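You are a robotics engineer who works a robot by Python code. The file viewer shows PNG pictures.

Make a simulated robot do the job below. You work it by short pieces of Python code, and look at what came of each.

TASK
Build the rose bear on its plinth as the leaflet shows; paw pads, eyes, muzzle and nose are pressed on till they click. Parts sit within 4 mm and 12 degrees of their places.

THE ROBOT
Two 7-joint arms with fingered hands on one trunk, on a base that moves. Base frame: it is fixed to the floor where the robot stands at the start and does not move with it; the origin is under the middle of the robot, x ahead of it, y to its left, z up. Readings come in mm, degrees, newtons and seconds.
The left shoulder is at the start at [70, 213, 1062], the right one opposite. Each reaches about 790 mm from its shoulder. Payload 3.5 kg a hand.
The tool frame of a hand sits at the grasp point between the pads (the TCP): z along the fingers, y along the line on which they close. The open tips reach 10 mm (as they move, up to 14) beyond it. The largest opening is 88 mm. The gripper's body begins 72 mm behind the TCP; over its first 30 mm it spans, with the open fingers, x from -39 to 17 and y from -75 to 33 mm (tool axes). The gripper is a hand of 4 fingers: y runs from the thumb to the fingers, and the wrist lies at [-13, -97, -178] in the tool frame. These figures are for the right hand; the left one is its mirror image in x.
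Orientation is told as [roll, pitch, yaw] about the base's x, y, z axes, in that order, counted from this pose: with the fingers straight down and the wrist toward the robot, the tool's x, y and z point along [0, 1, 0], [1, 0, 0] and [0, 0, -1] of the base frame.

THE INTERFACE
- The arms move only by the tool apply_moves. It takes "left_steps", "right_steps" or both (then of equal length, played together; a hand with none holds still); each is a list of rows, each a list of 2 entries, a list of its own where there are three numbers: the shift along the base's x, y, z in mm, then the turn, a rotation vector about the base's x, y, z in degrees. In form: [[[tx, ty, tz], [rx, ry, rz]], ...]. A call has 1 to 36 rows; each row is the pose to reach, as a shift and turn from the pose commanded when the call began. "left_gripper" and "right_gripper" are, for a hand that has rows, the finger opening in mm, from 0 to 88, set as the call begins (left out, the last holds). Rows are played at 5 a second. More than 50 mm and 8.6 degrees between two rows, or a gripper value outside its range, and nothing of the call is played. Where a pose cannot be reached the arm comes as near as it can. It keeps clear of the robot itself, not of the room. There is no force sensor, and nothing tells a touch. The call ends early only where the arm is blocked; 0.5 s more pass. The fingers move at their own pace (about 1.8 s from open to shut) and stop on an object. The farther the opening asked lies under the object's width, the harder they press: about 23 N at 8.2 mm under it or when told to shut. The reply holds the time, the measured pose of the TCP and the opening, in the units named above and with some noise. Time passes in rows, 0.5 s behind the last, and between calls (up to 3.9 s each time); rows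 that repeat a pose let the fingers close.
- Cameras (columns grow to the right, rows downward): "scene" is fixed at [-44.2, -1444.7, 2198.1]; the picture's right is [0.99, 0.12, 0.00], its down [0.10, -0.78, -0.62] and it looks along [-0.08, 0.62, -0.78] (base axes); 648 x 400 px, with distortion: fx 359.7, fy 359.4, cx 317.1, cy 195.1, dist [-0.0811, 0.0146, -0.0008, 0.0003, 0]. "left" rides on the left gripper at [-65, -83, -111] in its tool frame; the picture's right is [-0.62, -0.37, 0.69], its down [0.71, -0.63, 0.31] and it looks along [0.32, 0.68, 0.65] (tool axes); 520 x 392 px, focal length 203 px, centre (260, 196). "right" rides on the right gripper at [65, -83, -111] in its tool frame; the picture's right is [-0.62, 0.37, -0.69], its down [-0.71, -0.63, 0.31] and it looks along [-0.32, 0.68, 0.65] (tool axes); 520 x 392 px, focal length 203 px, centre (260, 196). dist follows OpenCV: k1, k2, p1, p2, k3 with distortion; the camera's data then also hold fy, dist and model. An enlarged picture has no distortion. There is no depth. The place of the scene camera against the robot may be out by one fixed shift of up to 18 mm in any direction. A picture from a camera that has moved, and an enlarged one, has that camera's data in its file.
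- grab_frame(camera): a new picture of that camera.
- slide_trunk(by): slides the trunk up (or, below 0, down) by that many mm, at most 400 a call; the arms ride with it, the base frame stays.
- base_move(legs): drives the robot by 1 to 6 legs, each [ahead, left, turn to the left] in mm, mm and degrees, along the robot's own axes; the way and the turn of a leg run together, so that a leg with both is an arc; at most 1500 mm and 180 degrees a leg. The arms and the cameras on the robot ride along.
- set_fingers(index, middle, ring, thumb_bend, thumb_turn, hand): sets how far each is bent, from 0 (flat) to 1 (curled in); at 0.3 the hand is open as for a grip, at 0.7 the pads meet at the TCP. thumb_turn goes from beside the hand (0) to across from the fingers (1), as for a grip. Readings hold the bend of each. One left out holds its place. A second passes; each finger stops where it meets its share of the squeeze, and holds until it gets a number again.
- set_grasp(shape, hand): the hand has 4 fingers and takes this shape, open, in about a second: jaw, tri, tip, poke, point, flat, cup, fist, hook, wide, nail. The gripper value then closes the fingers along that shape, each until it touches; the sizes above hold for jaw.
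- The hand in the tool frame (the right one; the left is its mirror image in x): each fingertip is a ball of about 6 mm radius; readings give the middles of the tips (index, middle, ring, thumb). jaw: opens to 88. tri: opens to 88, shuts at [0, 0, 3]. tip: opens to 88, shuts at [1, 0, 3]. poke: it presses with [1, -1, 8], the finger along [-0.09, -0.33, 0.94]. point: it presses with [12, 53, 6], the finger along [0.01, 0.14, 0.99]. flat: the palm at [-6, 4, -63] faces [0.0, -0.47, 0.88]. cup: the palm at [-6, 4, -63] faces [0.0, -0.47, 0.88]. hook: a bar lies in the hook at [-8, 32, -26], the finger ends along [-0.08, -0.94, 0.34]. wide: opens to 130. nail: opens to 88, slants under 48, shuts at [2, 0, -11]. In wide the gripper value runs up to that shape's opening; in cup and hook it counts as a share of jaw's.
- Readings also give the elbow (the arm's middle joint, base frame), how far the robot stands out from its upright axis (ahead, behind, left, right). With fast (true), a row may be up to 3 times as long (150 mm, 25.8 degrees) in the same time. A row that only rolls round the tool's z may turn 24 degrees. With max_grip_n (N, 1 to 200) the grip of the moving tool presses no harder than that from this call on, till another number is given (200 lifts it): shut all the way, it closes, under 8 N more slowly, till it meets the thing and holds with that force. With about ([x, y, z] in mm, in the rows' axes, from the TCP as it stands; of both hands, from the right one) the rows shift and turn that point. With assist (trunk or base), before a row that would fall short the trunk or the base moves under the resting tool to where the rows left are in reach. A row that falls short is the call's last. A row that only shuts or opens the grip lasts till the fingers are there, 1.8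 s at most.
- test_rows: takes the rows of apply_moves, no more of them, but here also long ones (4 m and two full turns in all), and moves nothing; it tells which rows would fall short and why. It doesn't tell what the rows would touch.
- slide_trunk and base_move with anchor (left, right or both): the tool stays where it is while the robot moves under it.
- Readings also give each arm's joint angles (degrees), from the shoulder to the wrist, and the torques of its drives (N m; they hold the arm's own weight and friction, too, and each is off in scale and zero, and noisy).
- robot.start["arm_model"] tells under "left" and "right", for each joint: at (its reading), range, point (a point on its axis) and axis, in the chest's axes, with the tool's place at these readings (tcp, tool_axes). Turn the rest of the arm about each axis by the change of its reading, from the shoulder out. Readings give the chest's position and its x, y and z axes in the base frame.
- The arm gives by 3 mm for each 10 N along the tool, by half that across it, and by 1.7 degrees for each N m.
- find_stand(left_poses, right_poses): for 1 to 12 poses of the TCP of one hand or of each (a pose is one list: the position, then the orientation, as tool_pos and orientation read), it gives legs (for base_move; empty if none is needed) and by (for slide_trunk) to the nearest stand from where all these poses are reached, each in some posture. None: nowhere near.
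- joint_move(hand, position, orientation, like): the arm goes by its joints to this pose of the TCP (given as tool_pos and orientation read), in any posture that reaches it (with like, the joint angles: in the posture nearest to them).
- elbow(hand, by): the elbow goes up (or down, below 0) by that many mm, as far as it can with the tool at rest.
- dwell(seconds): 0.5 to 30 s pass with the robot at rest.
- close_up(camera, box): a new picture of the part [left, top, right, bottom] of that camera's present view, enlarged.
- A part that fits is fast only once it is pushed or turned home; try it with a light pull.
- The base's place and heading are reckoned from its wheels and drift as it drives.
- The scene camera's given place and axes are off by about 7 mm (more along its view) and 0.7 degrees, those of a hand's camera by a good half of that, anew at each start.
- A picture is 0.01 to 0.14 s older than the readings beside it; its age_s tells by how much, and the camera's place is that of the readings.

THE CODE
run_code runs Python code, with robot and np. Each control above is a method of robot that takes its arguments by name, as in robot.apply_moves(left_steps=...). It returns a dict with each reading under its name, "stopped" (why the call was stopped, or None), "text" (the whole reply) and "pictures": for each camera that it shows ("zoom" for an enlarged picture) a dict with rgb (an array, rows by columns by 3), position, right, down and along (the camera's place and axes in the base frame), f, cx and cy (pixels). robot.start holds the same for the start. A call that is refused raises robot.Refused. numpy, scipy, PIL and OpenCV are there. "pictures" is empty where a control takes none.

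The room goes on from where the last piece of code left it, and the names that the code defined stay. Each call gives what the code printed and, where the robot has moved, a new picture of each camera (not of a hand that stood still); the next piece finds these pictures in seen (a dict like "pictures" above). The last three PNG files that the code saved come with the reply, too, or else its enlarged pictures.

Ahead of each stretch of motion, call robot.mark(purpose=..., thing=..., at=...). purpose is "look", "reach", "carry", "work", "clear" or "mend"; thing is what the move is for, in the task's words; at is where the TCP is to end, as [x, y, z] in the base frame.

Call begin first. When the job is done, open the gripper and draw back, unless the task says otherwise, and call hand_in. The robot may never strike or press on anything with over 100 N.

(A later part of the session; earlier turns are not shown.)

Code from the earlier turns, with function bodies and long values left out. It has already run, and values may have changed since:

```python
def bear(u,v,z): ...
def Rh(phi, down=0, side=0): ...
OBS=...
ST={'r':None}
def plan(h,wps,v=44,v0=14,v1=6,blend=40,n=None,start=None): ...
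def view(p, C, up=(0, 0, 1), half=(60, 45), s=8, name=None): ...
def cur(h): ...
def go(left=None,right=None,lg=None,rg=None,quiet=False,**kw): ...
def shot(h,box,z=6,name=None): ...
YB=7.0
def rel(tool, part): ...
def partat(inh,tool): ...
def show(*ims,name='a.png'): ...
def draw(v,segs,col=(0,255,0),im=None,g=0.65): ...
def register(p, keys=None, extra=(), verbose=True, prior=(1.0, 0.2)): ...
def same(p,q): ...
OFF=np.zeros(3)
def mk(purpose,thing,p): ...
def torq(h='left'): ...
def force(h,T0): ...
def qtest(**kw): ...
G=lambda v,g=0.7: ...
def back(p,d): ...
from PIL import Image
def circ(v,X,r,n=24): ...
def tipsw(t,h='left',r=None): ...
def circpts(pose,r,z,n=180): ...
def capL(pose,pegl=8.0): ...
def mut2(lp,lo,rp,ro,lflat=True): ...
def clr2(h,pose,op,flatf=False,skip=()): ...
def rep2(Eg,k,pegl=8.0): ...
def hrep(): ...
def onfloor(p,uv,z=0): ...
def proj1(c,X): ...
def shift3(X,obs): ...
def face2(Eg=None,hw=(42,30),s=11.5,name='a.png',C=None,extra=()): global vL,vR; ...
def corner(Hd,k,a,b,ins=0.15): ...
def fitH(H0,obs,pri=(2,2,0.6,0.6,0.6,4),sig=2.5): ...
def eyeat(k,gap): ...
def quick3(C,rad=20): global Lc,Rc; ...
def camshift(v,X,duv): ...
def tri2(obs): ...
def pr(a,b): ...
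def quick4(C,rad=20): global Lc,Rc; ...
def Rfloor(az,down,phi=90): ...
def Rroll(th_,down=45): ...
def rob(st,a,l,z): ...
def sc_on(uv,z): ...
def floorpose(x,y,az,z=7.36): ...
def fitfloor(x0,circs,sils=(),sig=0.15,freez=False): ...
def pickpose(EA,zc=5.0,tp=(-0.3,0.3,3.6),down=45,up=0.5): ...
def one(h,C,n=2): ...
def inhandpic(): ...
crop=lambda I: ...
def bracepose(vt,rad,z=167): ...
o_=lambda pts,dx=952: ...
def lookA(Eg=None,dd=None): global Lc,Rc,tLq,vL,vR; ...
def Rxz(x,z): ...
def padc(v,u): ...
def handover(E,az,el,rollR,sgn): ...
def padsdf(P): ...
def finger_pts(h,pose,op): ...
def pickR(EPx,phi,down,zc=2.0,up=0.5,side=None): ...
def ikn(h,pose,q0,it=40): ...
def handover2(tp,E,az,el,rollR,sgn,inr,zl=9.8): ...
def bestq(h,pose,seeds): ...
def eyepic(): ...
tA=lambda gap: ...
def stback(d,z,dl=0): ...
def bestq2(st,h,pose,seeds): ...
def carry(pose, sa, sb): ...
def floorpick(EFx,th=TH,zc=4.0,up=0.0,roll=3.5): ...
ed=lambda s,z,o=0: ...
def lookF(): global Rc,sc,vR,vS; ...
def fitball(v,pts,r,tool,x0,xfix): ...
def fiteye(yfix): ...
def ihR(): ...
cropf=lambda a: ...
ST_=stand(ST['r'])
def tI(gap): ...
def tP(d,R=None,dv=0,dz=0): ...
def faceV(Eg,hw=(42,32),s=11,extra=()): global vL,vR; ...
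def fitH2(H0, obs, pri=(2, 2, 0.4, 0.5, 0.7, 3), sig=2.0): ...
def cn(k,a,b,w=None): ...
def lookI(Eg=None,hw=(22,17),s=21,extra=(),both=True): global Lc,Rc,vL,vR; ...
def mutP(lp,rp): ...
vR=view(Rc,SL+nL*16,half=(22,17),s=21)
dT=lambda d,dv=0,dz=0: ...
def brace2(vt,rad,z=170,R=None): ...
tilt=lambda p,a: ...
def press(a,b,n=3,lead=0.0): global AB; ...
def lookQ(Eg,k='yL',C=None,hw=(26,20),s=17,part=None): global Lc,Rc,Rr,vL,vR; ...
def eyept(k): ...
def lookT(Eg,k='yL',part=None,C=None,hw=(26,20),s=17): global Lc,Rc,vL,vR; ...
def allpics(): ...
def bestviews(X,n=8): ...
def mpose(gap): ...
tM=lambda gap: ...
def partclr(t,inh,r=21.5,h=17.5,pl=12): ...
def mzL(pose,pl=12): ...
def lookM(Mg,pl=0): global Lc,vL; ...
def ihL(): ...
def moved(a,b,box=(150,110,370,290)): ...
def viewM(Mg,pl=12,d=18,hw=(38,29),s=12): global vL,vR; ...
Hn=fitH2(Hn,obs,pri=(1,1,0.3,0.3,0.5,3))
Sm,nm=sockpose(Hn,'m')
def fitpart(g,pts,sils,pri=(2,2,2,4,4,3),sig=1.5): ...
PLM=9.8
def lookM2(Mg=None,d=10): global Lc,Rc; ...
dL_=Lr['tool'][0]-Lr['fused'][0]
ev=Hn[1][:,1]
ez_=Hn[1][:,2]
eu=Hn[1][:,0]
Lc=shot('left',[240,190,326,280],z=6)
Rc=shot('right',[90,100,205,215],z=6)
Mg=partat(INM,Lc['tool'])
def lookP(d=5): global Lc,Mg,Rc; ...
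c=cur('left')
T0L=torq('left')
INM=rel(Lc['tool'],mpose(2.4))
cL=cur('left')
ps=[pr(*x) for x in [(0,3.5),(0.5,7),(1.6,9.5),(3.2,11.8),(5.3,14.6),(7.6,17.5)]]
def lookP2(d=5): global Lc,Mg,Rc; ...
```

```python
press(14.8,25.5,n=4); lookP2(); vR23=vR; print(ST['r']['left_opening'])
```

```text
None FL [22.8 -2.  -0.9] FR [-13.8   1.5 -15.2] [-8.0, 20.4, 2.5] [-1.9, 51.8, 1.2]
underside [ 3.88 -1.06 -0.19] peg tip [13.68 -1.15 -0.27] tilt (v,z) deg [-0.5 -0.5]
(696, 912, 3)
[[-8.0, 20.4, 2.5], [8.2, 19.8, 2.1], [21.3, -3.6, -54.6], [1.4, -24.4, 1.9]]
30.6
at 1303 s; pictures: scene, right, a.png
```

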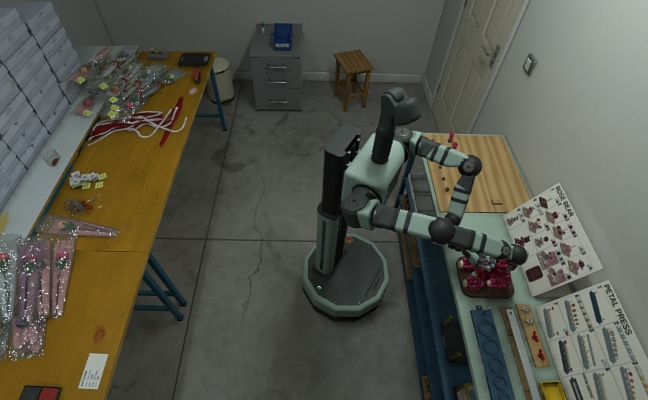

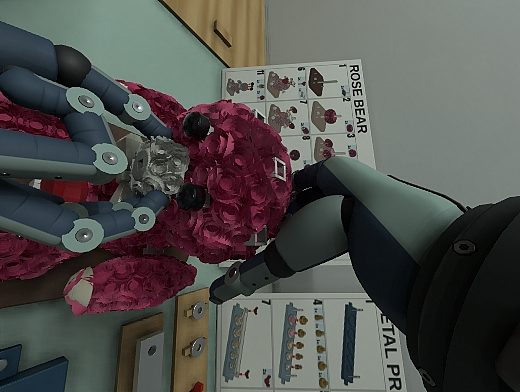

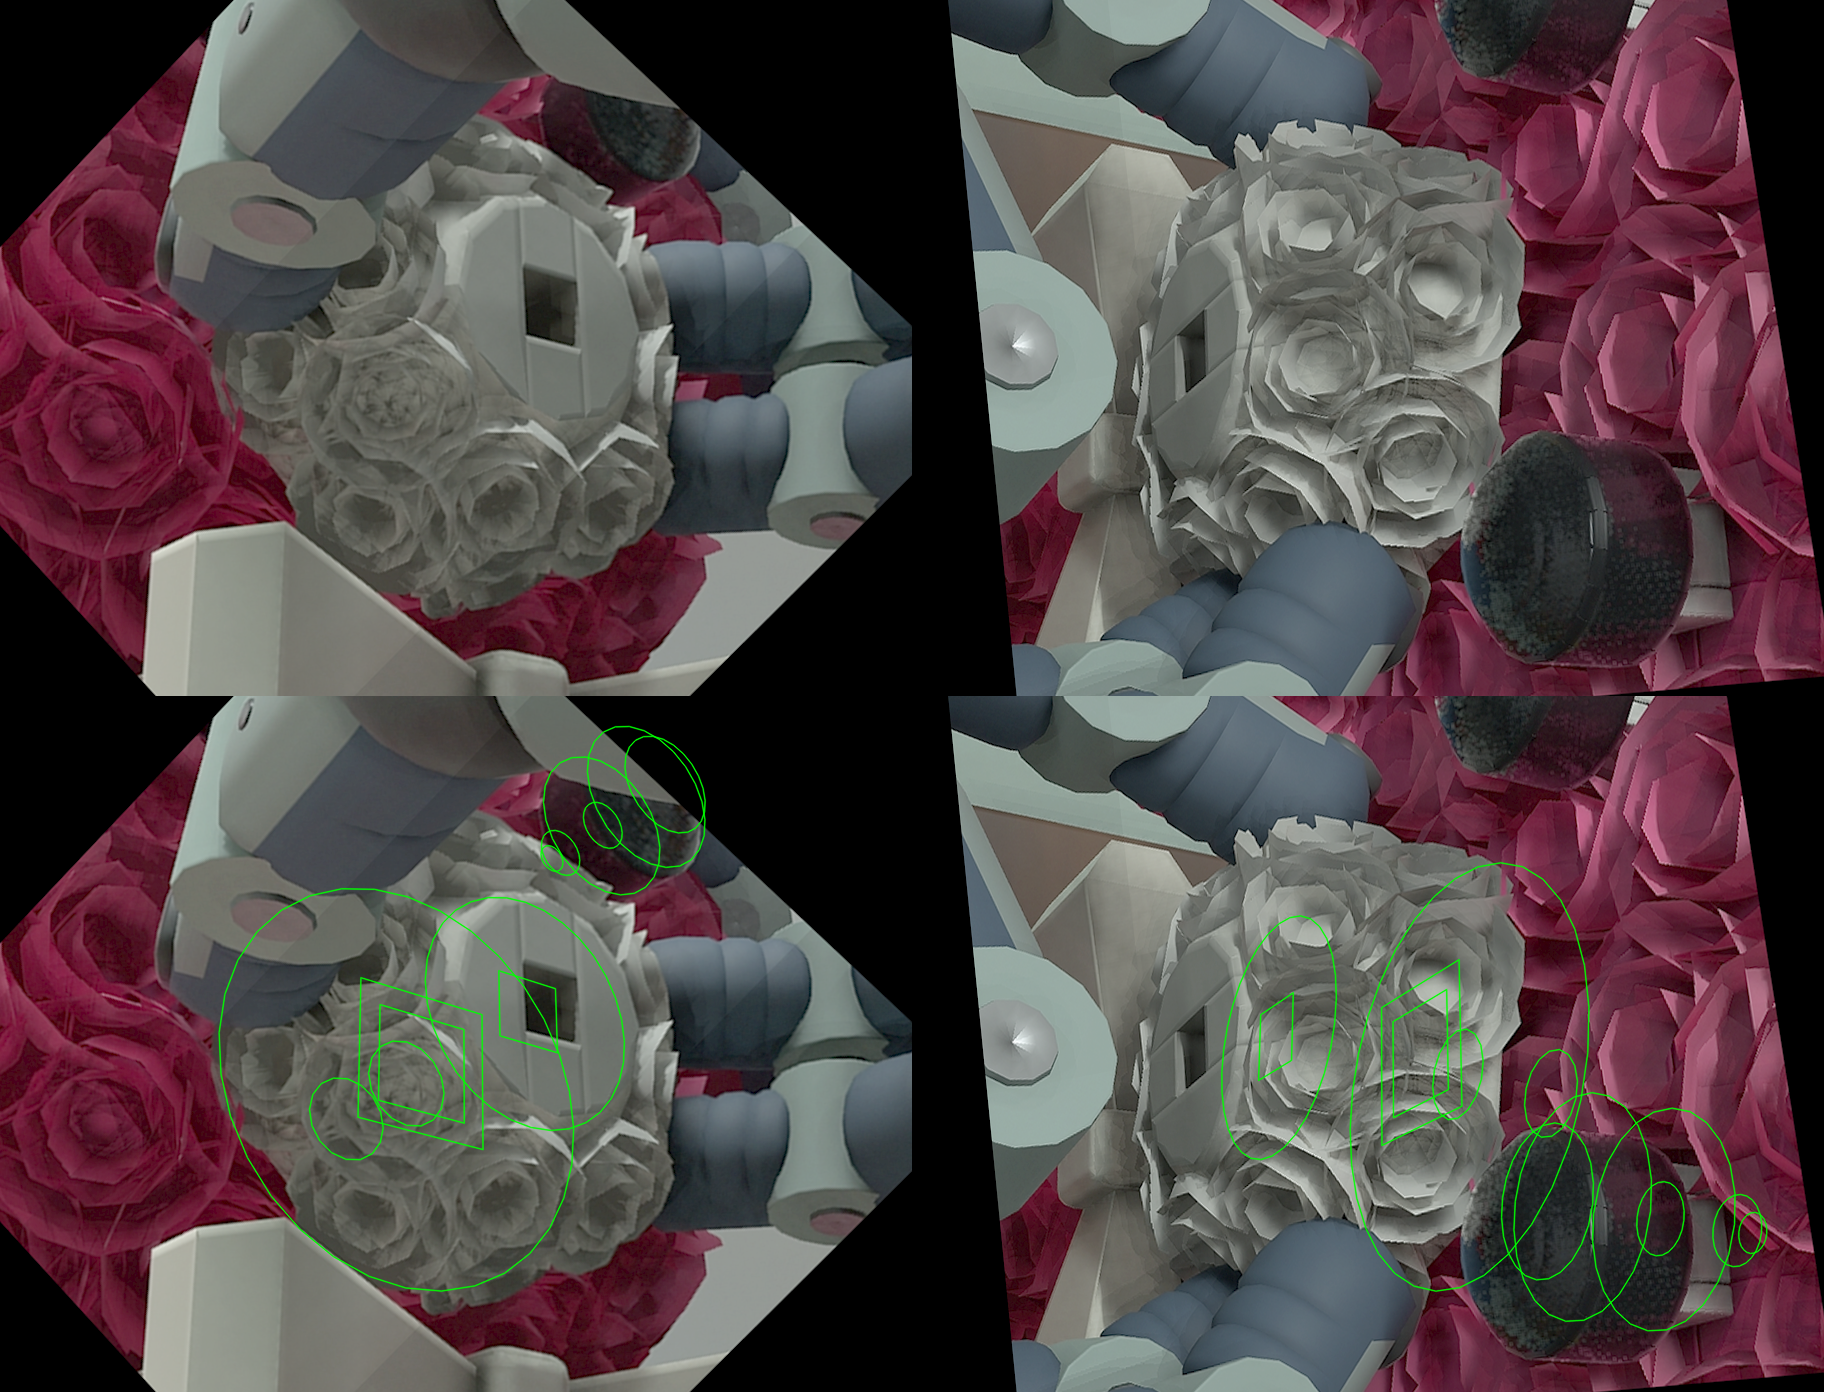

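```python
ps=[pr(*x) for x in [(11.3,21),(7.8,16),(4.8,11),(3.6,7),(3.2,3),(3.2,0)]]
go(left=[p[0] for p in ps],right=[p[1] for p in ps],quiet=True); AB=[3.2,0]
print(ST['r']['stopped'],'FL',force('left',T0L))
Rr=register(shot('right',[225,40,390,392],z=3))
lookP(); vRA=vR; RcA=Rc
```

```text
None FL [1.8 2.3 0.6]
reg right 277 d [-0.99  0.12 -0.46  0.07  0.02  0.08] rms 0.05 true-cmd [-1.82 -0.08  0.1 ] [0.06 0.12 0.12]
underside [-0.31 -0.74  0.03] peg tip [ 9.49 -0.75  0.02] tilt (v,z) deg [-0.  -0.1]
(696, 912, 3)
[[-8.0, 20.4, 2.5], [6.7, 19.6, 3.4], [21.3, -3.6, -54.6], [0.8, -23.1, 2.6]]
at 1305 s; pictures: scene, right, a.png
```

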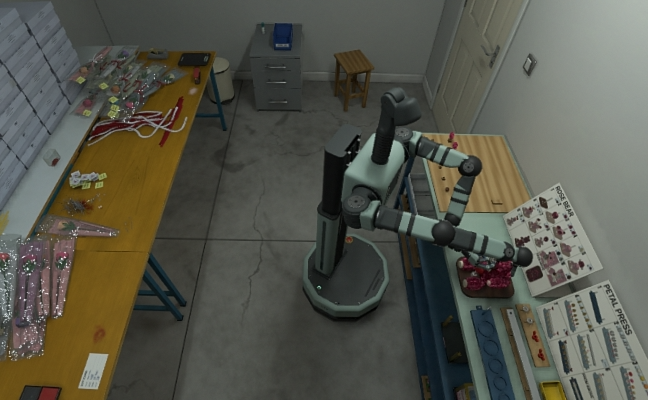

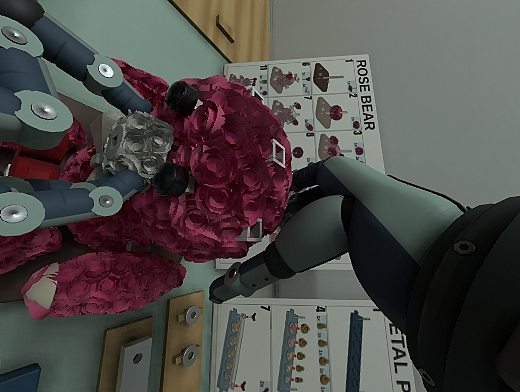

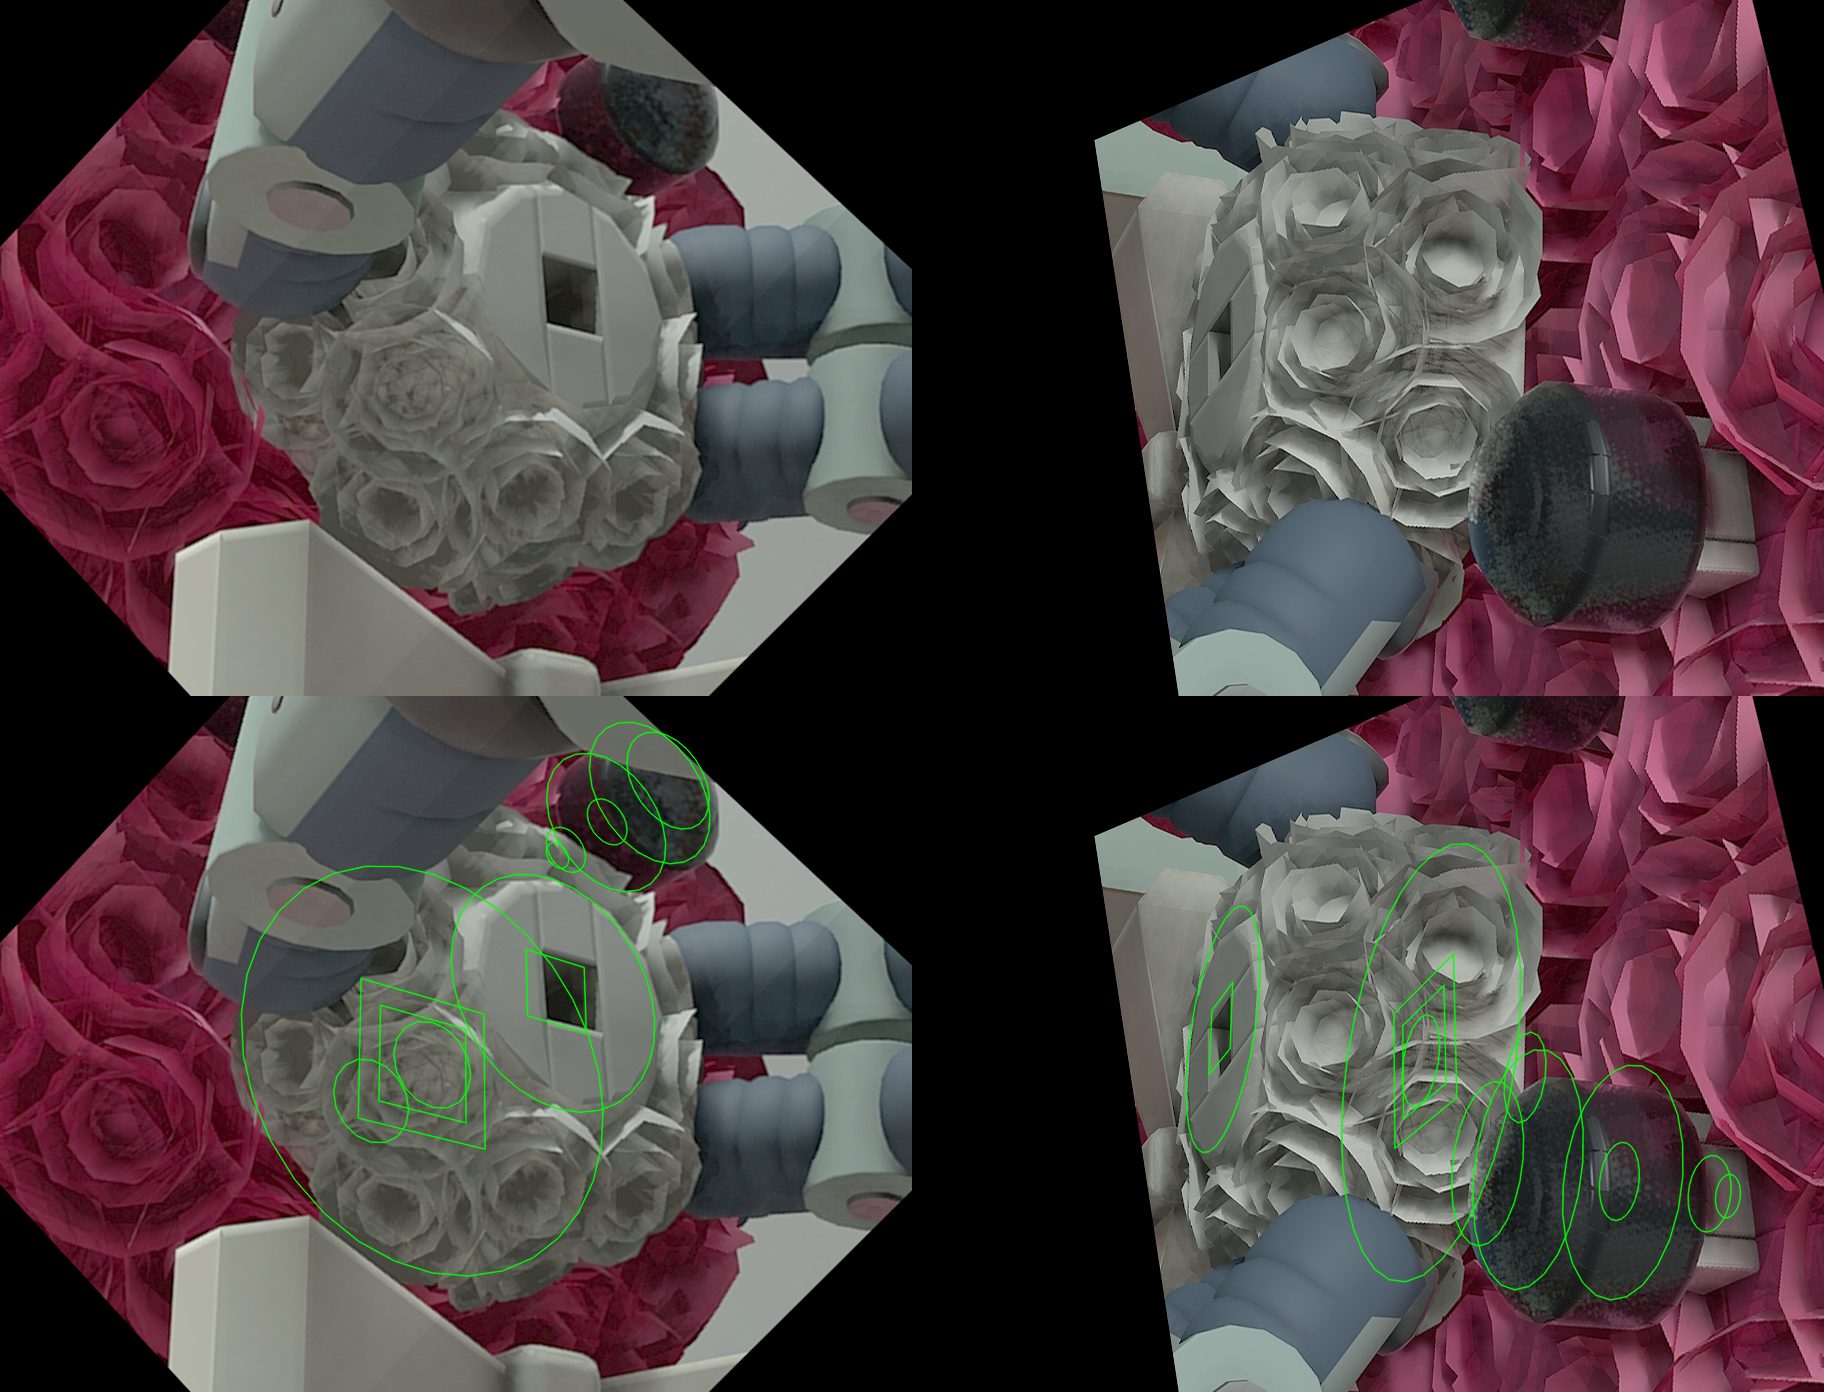

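```python
c=cur('left'); mk('work','muzzle',c[0]-eu*4.5)
go(left=[(c[0]-eu*0.5,c[1]),(c[0]-eu*1.0,c[1]),(c[0]-eu*2.8,c[1]),(c[0]-eu*4.8,c[1])],lg=0,max_grip_n=4,quiet=True)
print(ST['r']['stopped'],'FL',force('left',T0L),ST['r']['left_opening']); lookP()
show(G(vRA,0.6),G(vR,0.6))
```

```text
None FL [-2.5  2.4  2.4] 30.1
underside [-2.2   0.37  1.13] peg tip [7.6  0.37 1.13] tilt (v,z) deg [-0. -0.]
(696, 912, 3)
[[-6.5, 20.6, 3.3], [6.7, 19.6, 3.4], [20.5, -4.7, -54.0], [-0.4, -23.7, 3.0]]
at 1306 s; pictures: scene, a.png
```

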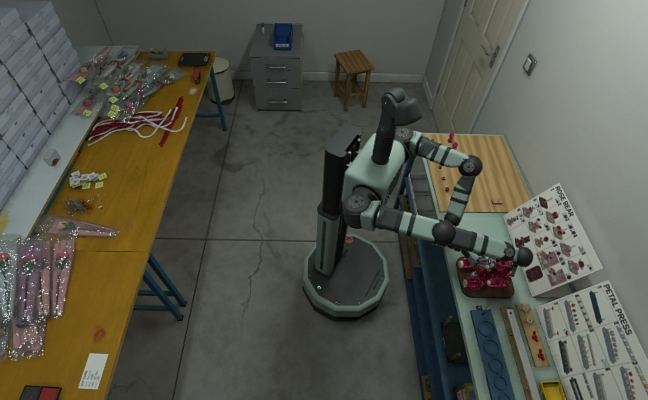

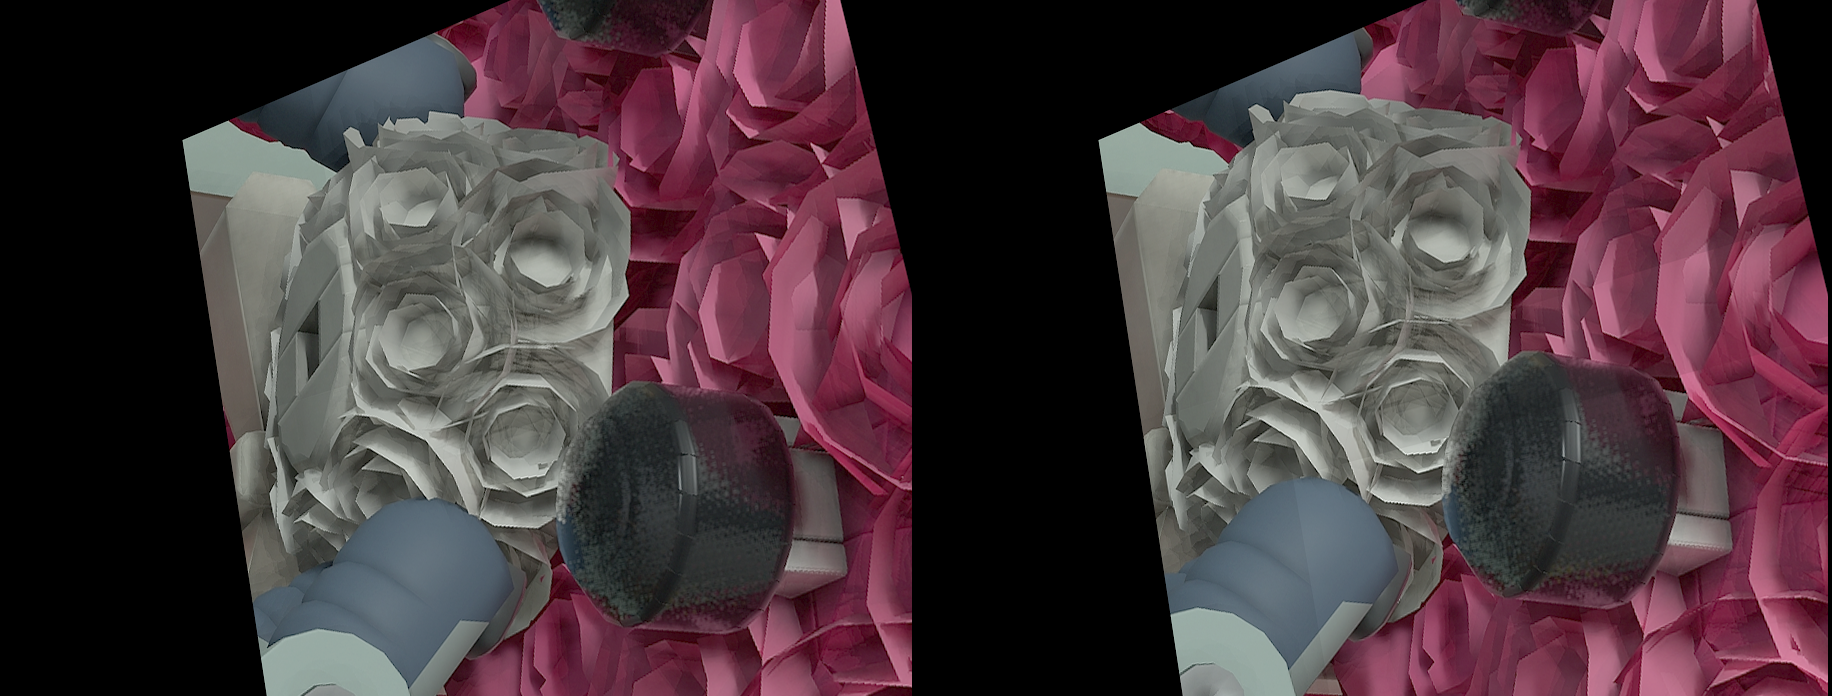

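```python
X=np.array([507,-225,805.]); bv=bestviews(X,14)
for b in bv: print(b[:4],np.round(b[4]['position']))
vs=[G(view(b[4],X,half=(25,22),s=9),0.6) for b in bv[:8]]
Image.fromarray(np.vstack([np.hstack(vs[:4]),np.hstack(vs[4:8])])).save('a.png')
print(dL_,ST_,OFF)
```

```text
(np.float64(18.1), 'VN[2]', 53, 30) [ 276. -358. 1155.]
(np.float64(18.0), 'VN[0]', 61, -77) [ 475.  -82. 1067.]
(np.float64(18.0), 'VN[1]', 21, -92) [517. 108. 936.]
(np.float64(6.7), 'LB3', 60, -78) [ 475.  -80. 1067.]
(np.float64(6.7), 'LB3r', 61, -77) [ 475.  -82. 1067.]
(np.float64(6.1), 'v', 46, 66) [  -27. -1437.  2185.]
(np.float64(4.6), 'LAfull', 21, -92) [517. 108. 936.]
(np.float64(4.2), 'LB6', 26, -80) [463.  36. 937.]
(np.float64(3.7), 'LB5', 33, -75) [437.  35. 982.]
(np.float64(3.5), 'R0', 53, 31) [ 282. -360. 1158.]
(np.float64(3.5), 'RT0', 53, 31) [ 282. -360. 1158.]
(np.float64(3.5), 'R0s', 53, 30) [ 276. -359. 1158.]
(np.float64(3.5), 'R0m_', 53, 30) [ 276. -358. 1155.]
(np.float64(1.6), 'R_h0', 14, 87) [ 480. -794.  950.]
[-1.41  0.33 -0.23] (np.float64(52.99990895836059), np.float64(-444.2332289517188), np.float64(-23.391717081594635), 1143.2) [-0.75 -4.51  1.01]
at 1306 s; pictures: a.png
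```

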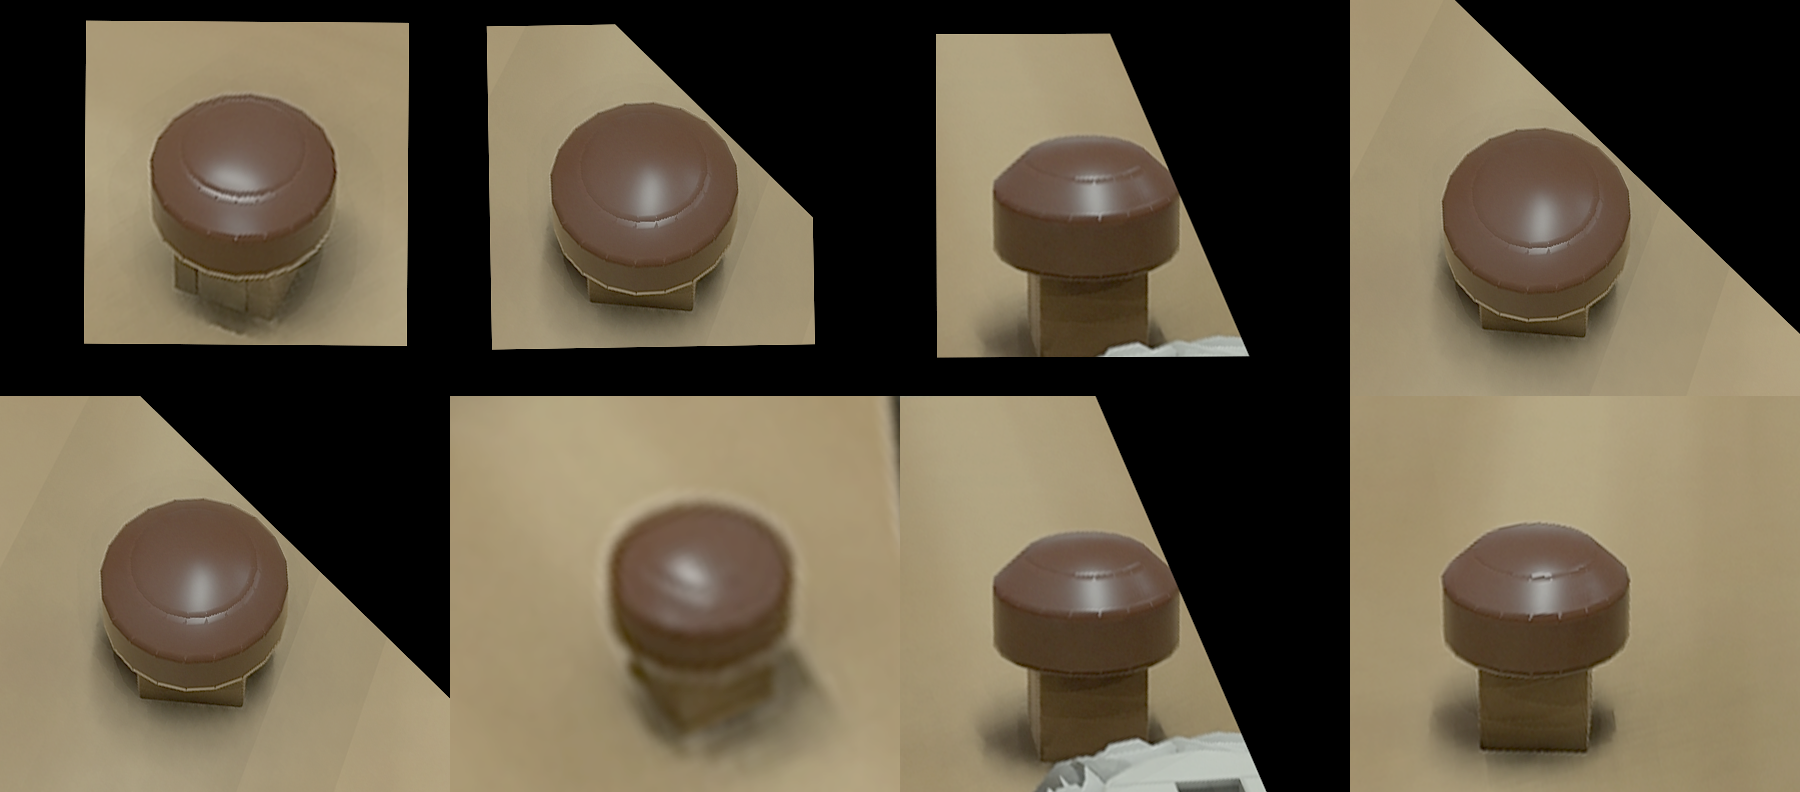

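```python
OBS.pop('muzzle',None); OBS['nose']=('cyl',(507,-224),10,785.5,811)
OBS['mholder']=('cyl',(502,-143),10,785.5,800)
RN=Rfloor(7.4,90,90)
hov=(np.array([507,-224,822.]),RN)
c=cur('left'); c1=(c[0]+eu*2.6-ev*2.0-ez_*0.6,c[1])
wps=[back(c1,16),(bear(-85,70,185),Rh(82,12)),(np.array([620,-310,925.]),Rh(80,62)),(hov[0]+[12,-25,24],RN),hov]
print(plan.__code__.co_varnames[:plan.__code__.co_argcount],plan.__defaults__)
PP=plan('left',wps,start=c1)
print(len(PP)); 
for p in PP: print(np.round(p[0]),clr2('left',p,44),mut2(p,44,cur('right'),88,False)[0])
print(qtest(left=PP))
```

```text
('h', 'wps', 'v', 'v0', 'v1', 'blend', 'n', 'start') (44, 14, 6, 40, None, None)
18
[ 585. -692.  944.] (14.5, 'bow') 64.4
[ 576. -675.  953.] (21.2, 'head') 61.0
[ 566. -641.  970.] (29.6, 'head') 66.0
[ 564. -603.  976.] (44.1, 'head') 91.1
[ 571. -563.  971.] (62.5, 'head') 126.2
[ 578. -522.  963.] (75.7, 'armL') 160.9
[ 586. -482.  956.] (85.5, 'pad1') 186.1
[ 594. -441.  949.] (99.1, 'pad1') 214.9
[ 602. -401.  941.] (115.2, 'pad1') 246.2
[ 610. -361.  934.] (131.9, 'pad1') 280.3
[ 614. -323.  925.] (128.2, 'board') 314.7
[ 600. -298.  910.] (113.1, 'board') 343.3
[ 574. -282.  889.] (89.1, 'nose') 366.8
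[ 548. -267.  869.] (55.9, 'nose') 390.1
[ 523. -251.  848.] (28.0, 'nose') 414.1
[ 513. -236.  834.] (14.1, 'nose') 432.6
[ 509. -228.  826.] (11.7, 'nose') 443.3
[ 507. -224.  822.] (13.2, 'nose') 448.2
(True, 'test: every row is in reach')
at 1306 s; pictures: scene
```

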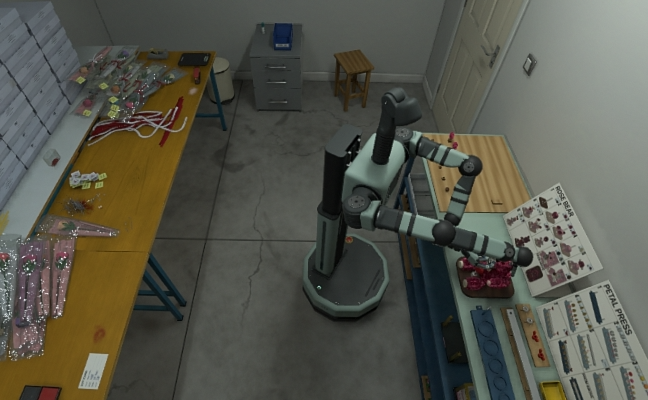

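```python
mk('clear','muzzle',c1[0]-eu*20)
go(left=[((c[0]+c1[0])/2,c[1]),c1],quiet=True)
print(force('left',T0L))
OBS['muzzleH']=('ell',Sm+nm*5,(14,20,20),YB)
mk('reach','nose',hov[0])
PP=[back(c1,0.6),back(c1,5)]+plan('left',[back(c1,24)]+wps[1:],start=back(c1,5),v0=12)
print([clr2('left',p,44) for p in PP[:6]])
go(left=PP,lg=44,max_grip_n=18,quiet=True); print(ST['r']['stopped'],ST['r']['left_opening'])
Lb=register(shot('left',[0,0,520,392],z=2)); Lc=same(one('left',np.array([507,-224,805.])),Lb)
def noseL(pose,pl=8):
    out=[]
    for r_,z in [(10.35,0),(10.35,6.7),(6.9,9.6)]+([(2.45,0),(2.45,-pl+1.4),(1.4,-pl)] if pl else []):
        P=circpts(pose,r_,z,32); out+=[(P[i],P[(i+1)%len(P)]) for i in range(32)]
    return out
Ng=(np.array([507,-224,800.]),np.eye(3))
vL=view(Lc,Ng[0]+[0,0,8],half=(38,30),s=12); tl=tipsw(Lc['tool'],'left')
show(G(vL),draw(vL,noseL(Ng,0)+circ(vL,tl[0],5.7)+circ(vL,tl[1],5.7)+circ(vL,tl[3],7.2))); print(Lc['tool'][0],cur('left')[0])
```

```text
[ 0.8 -0.2 -0.3]
[(-1.1, 'muzzleH'), (0.7, 'muzzleH'), (8.4, 'muzzleH'), (14.7, 'muzzleH'), (20.9, 'muzzleH'), (41.9, 'head')]
None 44.2
reg left 50 d [-0.31  0.01  0.11 -0.01  0.13 -0.07] rms 0.1 true-cmd [-0.52 -0.14 -0.04] [ 0.06  0.19 -0.07]
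[ 506.48 -224.14  821.96] [ 507. -224.  822.]
at 1313 s; pictures: scene, left, a.png
```

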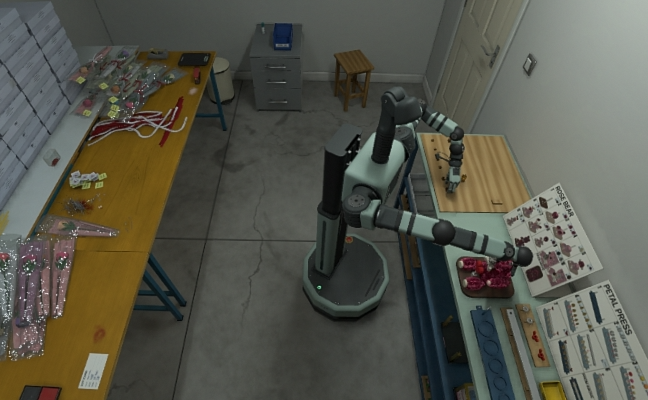

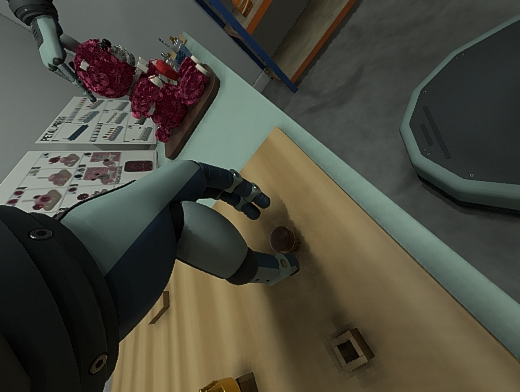

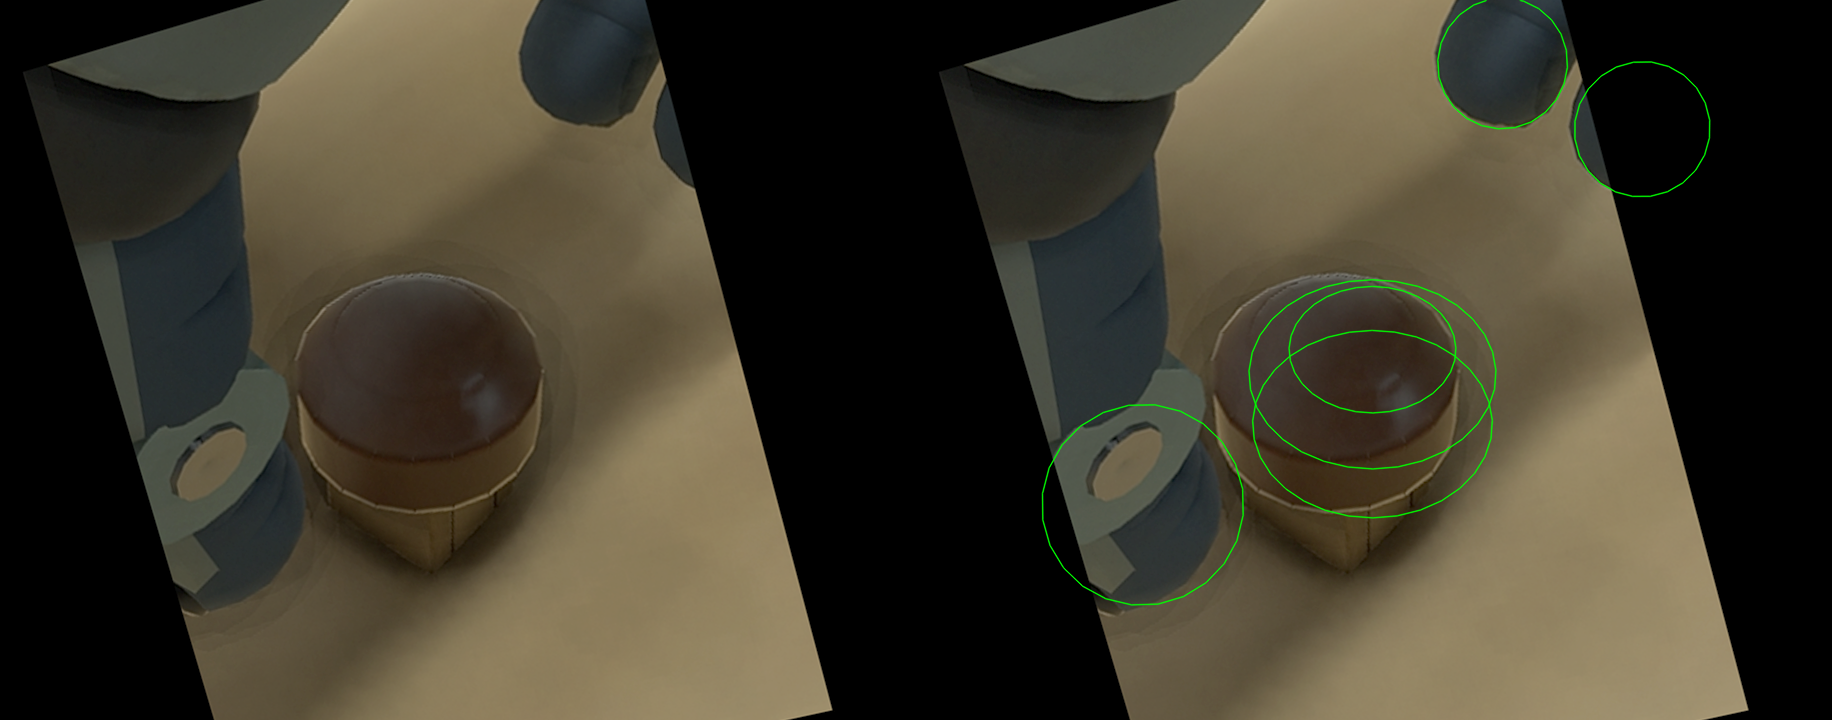

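```python
u0=proj1(vL,Ng[0]+[0,0,6.7]); Xn=onfloor(vL,u0+np.array([-36,-7]),806.7); print(Xn)
Xc=onfloor(vL,(432,573),788.5); print('post corner',Xc,np.linalg.norm((Xc-Xn)[:2]))
Ng=(Xn-[0,0,6.7],np.eye(3))
a=draw(vL,noseL(Ng,0))
Rr=register(shot('right',[225,40,390,392],z=3)); Rc=same(shot('right',[85,85,215,215],z=6),Rr)
vR=view(Rc,Sm+nm*8,up=tuple(Hn[1][:,1]),half=(38,30),s=12)
show(a,draw(vR,mzL(mpose(0.5),0)+capL(eyeat('yR',0.85))+capL(eyeat('yL',0.85)),g=0.6))
```

```text
[ 509.69 -222.41  806.7 ]
post corner [ 502.82 -216.79  788.5 ] 8.878090119231395
reg right 269 d [-0.27  0.36 -1.13  0.01  0.07  0.06] rms 0.05 true-cmd [-1.13  1.67 -0.21] [-0.01  0.16  0.15]
at 1313 s; pictures: a.png
```

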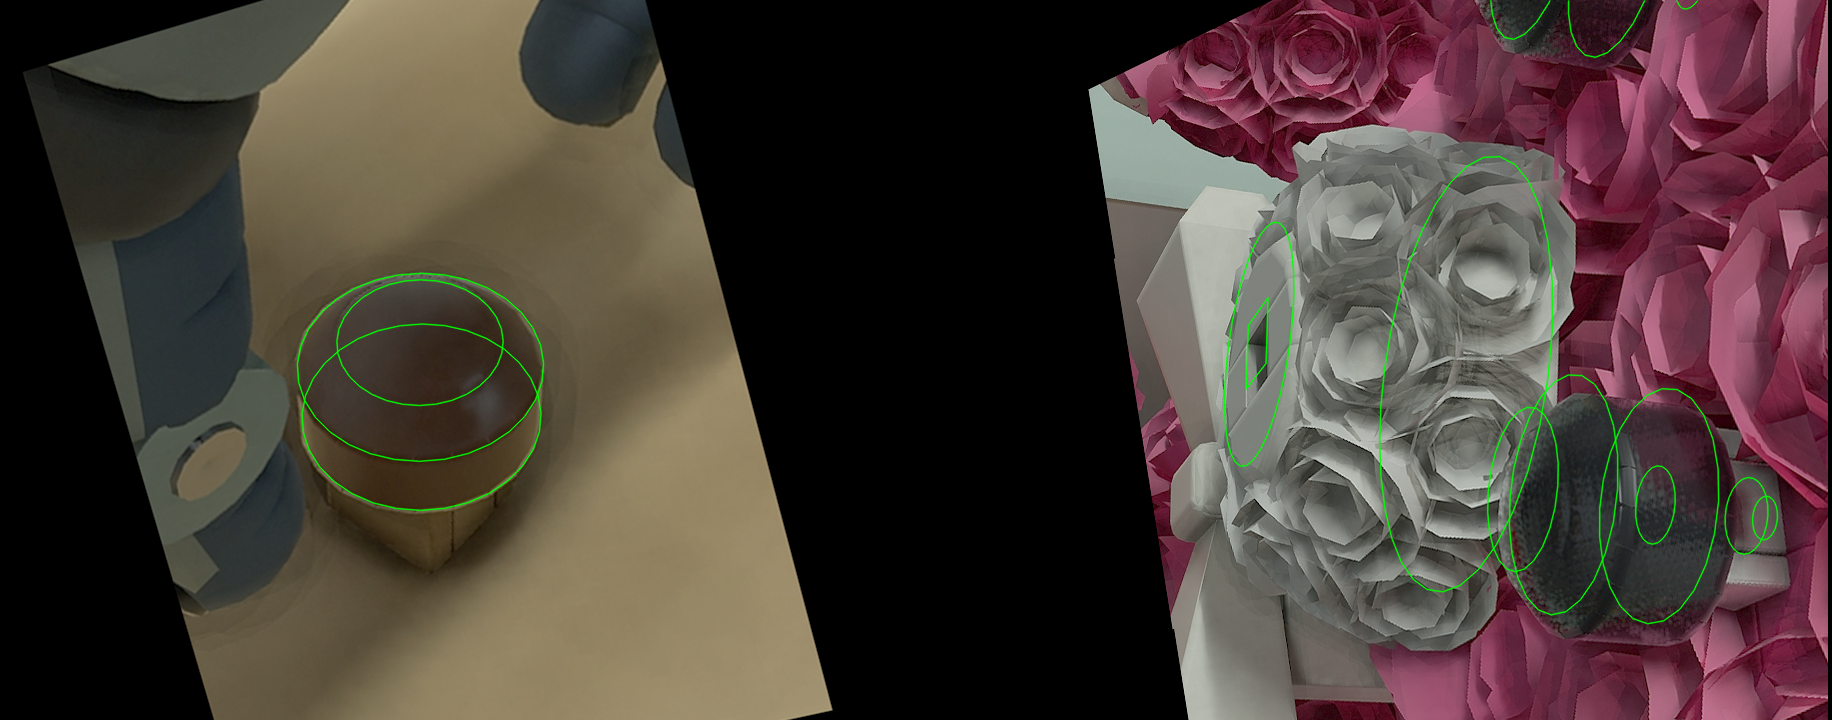

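```python
tN=(Ng[0]-RN@np.array([0.3,1.0,7.5]),RN); print(tN[0])
mk('reach','nose',tN[0])
c=cur('left'); e=tN[0]+[0.4,0.1,0]
go(left=[(c[0]*0.45+e*0.55+[0.6,0.4,0],RN),(c[0]*0.12+e*0.88,RN),(e,RN)],lg=32,max_grip_n=15,quiet=True)
Lb=register(shot('left',[0,0,520,392],z=2)); Lc=same(one('left',Ng[0]+[0,0,5]),Lb)
vL=view(Lc,Ng[0]+[0,0,8],half=(38,30),s=12); tl=tipsw(Lc['tool'],'left')
show(G(vL),draw(vL,noseL(Ng,0)+circ(vL,tl[0],5.7)+circ(vL,tl[1],5.7)+circ(vL,tl[3],7.2))); print(np.round(rel(Lc['tool'],Ng)[0],2),ST['r']['left_fingertips'])
```

```text
[ 509.26 -221.46  807.5 ]
reg left 43 d [-0.47 -0.33 -0.1  -0.    0.05 -0.04] rms 0.11 true-cmd [-1.19 -0.45  0.07] [ 0.08  0.15 -0.04]
[1.15 0.76 7.56] [[-6.0, 22.2, 2.8], [7.2, 20.3, 2.4], [21.0, -6.5, -46.5], [0.5, -22.5, 2.7]]
at 1314 s; pictures: scene, left, a.png
```

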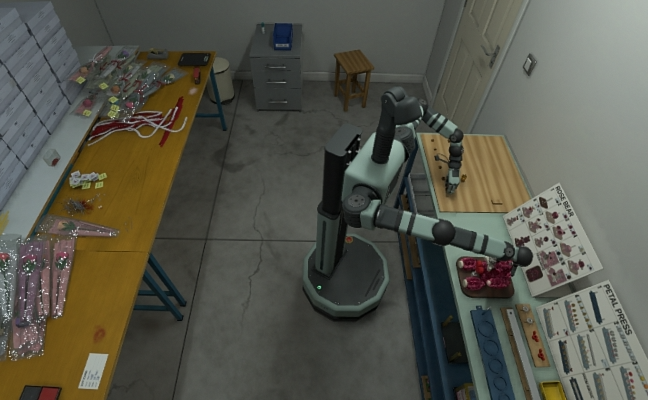

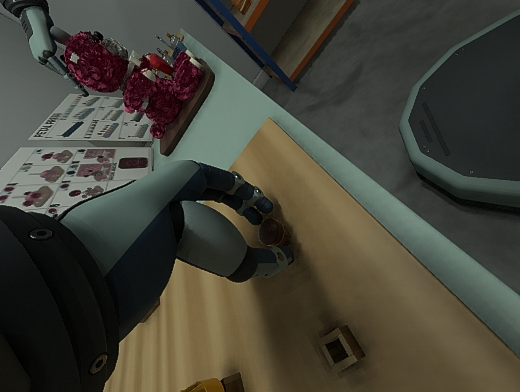

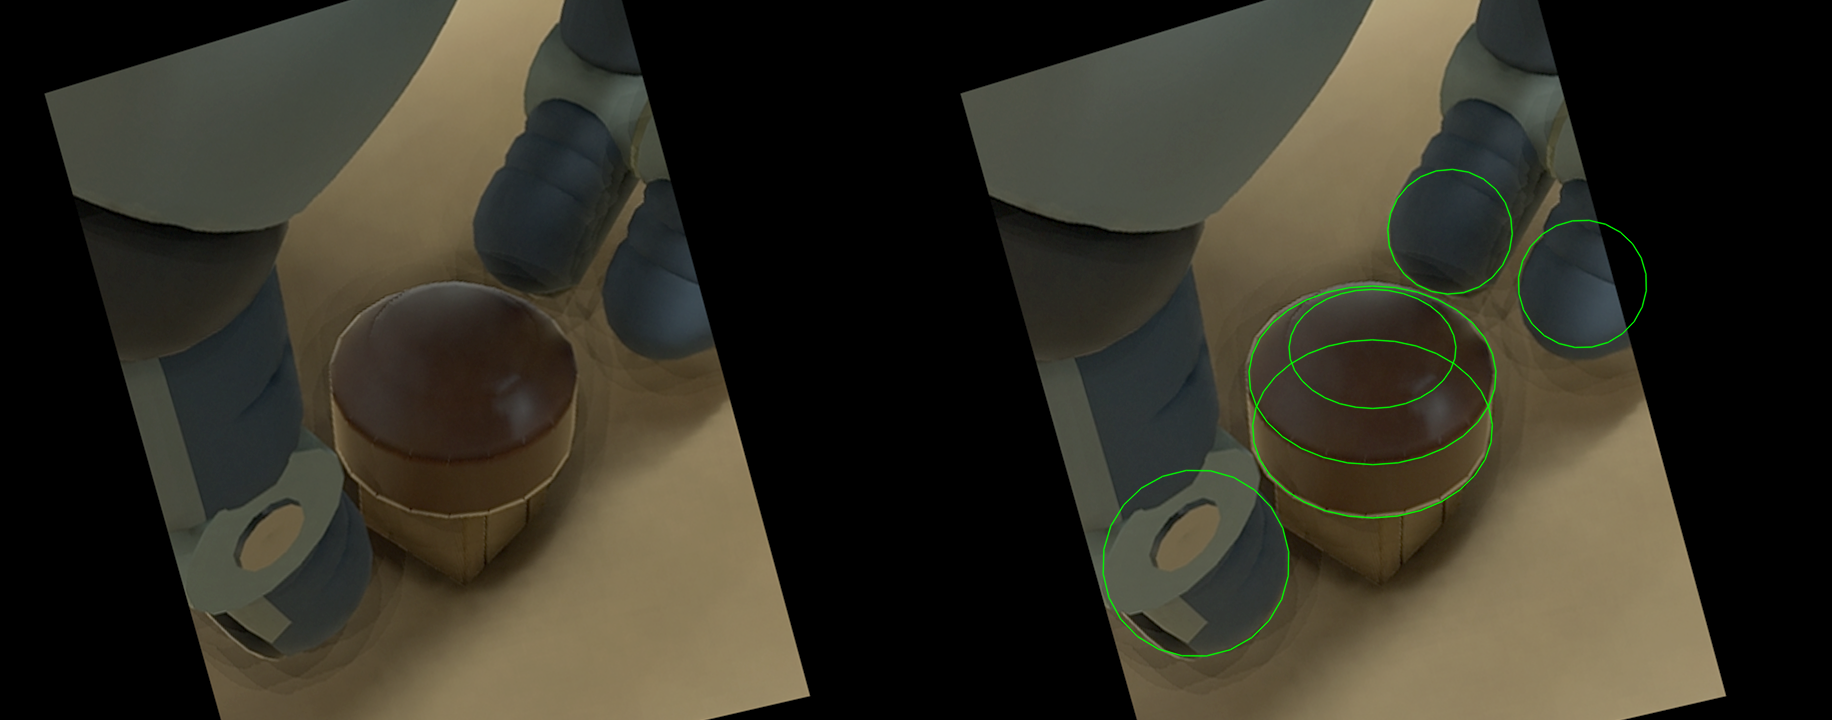

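```python
c=cur('left'); go(left=[(c[0]+[0.3,0,0],c[1])],lg=0,max_grip_n=8,quiet=True)
def lookN(Ng,pl=0):
    global Lc,vL
    Lc=one('left',Ng[0]+Ng[1][:,2]*4); 
    vL=view(Lc,Ng[0]+Ng[1][:,2]*4,half=(30,24),s=15); tl=tipsw(Lc['tool'],'left')
    show(G(vL),draw(vL,noseL(Ng,pl)+circ(vL,tl[0],5.7)+circ(vL,tl[1],5.7)+circ(vL,tl[3],7.2))); print(np.round(rel(Lc['tool'],Ng)[0],2),ST['r']['left_fingertips'],ST['r']['left_opening'])
Lb=register(shot('left',[0,0,520,392],z=2)); Lc=same(one('left',Ng[0]+[0,0,5]),Lb); INN=rel(Lc['tool'],Ng)
vL=view(Lc,Ng[0]+[0,0,4],half=(30,24),s=15); tl=tipsw(Lc['tool'],'left')
show(G(vL),draw(vL,noseL(Ng,0)+circ(vL,tl[0],5.7)+circ(vL,tl[1],5.7)+circ(vL,tl[3],7.2))); print(np.round(INN[0],2),ST['r']['left_fingertips'],ST['r']['left_opening'])
```

```text
reg left 48 d [-0.65 -0.29  0.02 -0.02  0.07 -0.06] rms 0.11 true-cmd [-1.59 -0.43  0.32] [ 0.06  0.15 -0.06]
[1.24 0.8  7.81] [[-7.5, 12.0, 3.1], [6.8, 13.7, 2.4], [21.8, -6.5, -48.0], [0.0, -13.5, 1.6]] 16.6
at 1315 s; pictures: scene, left, a.png
```

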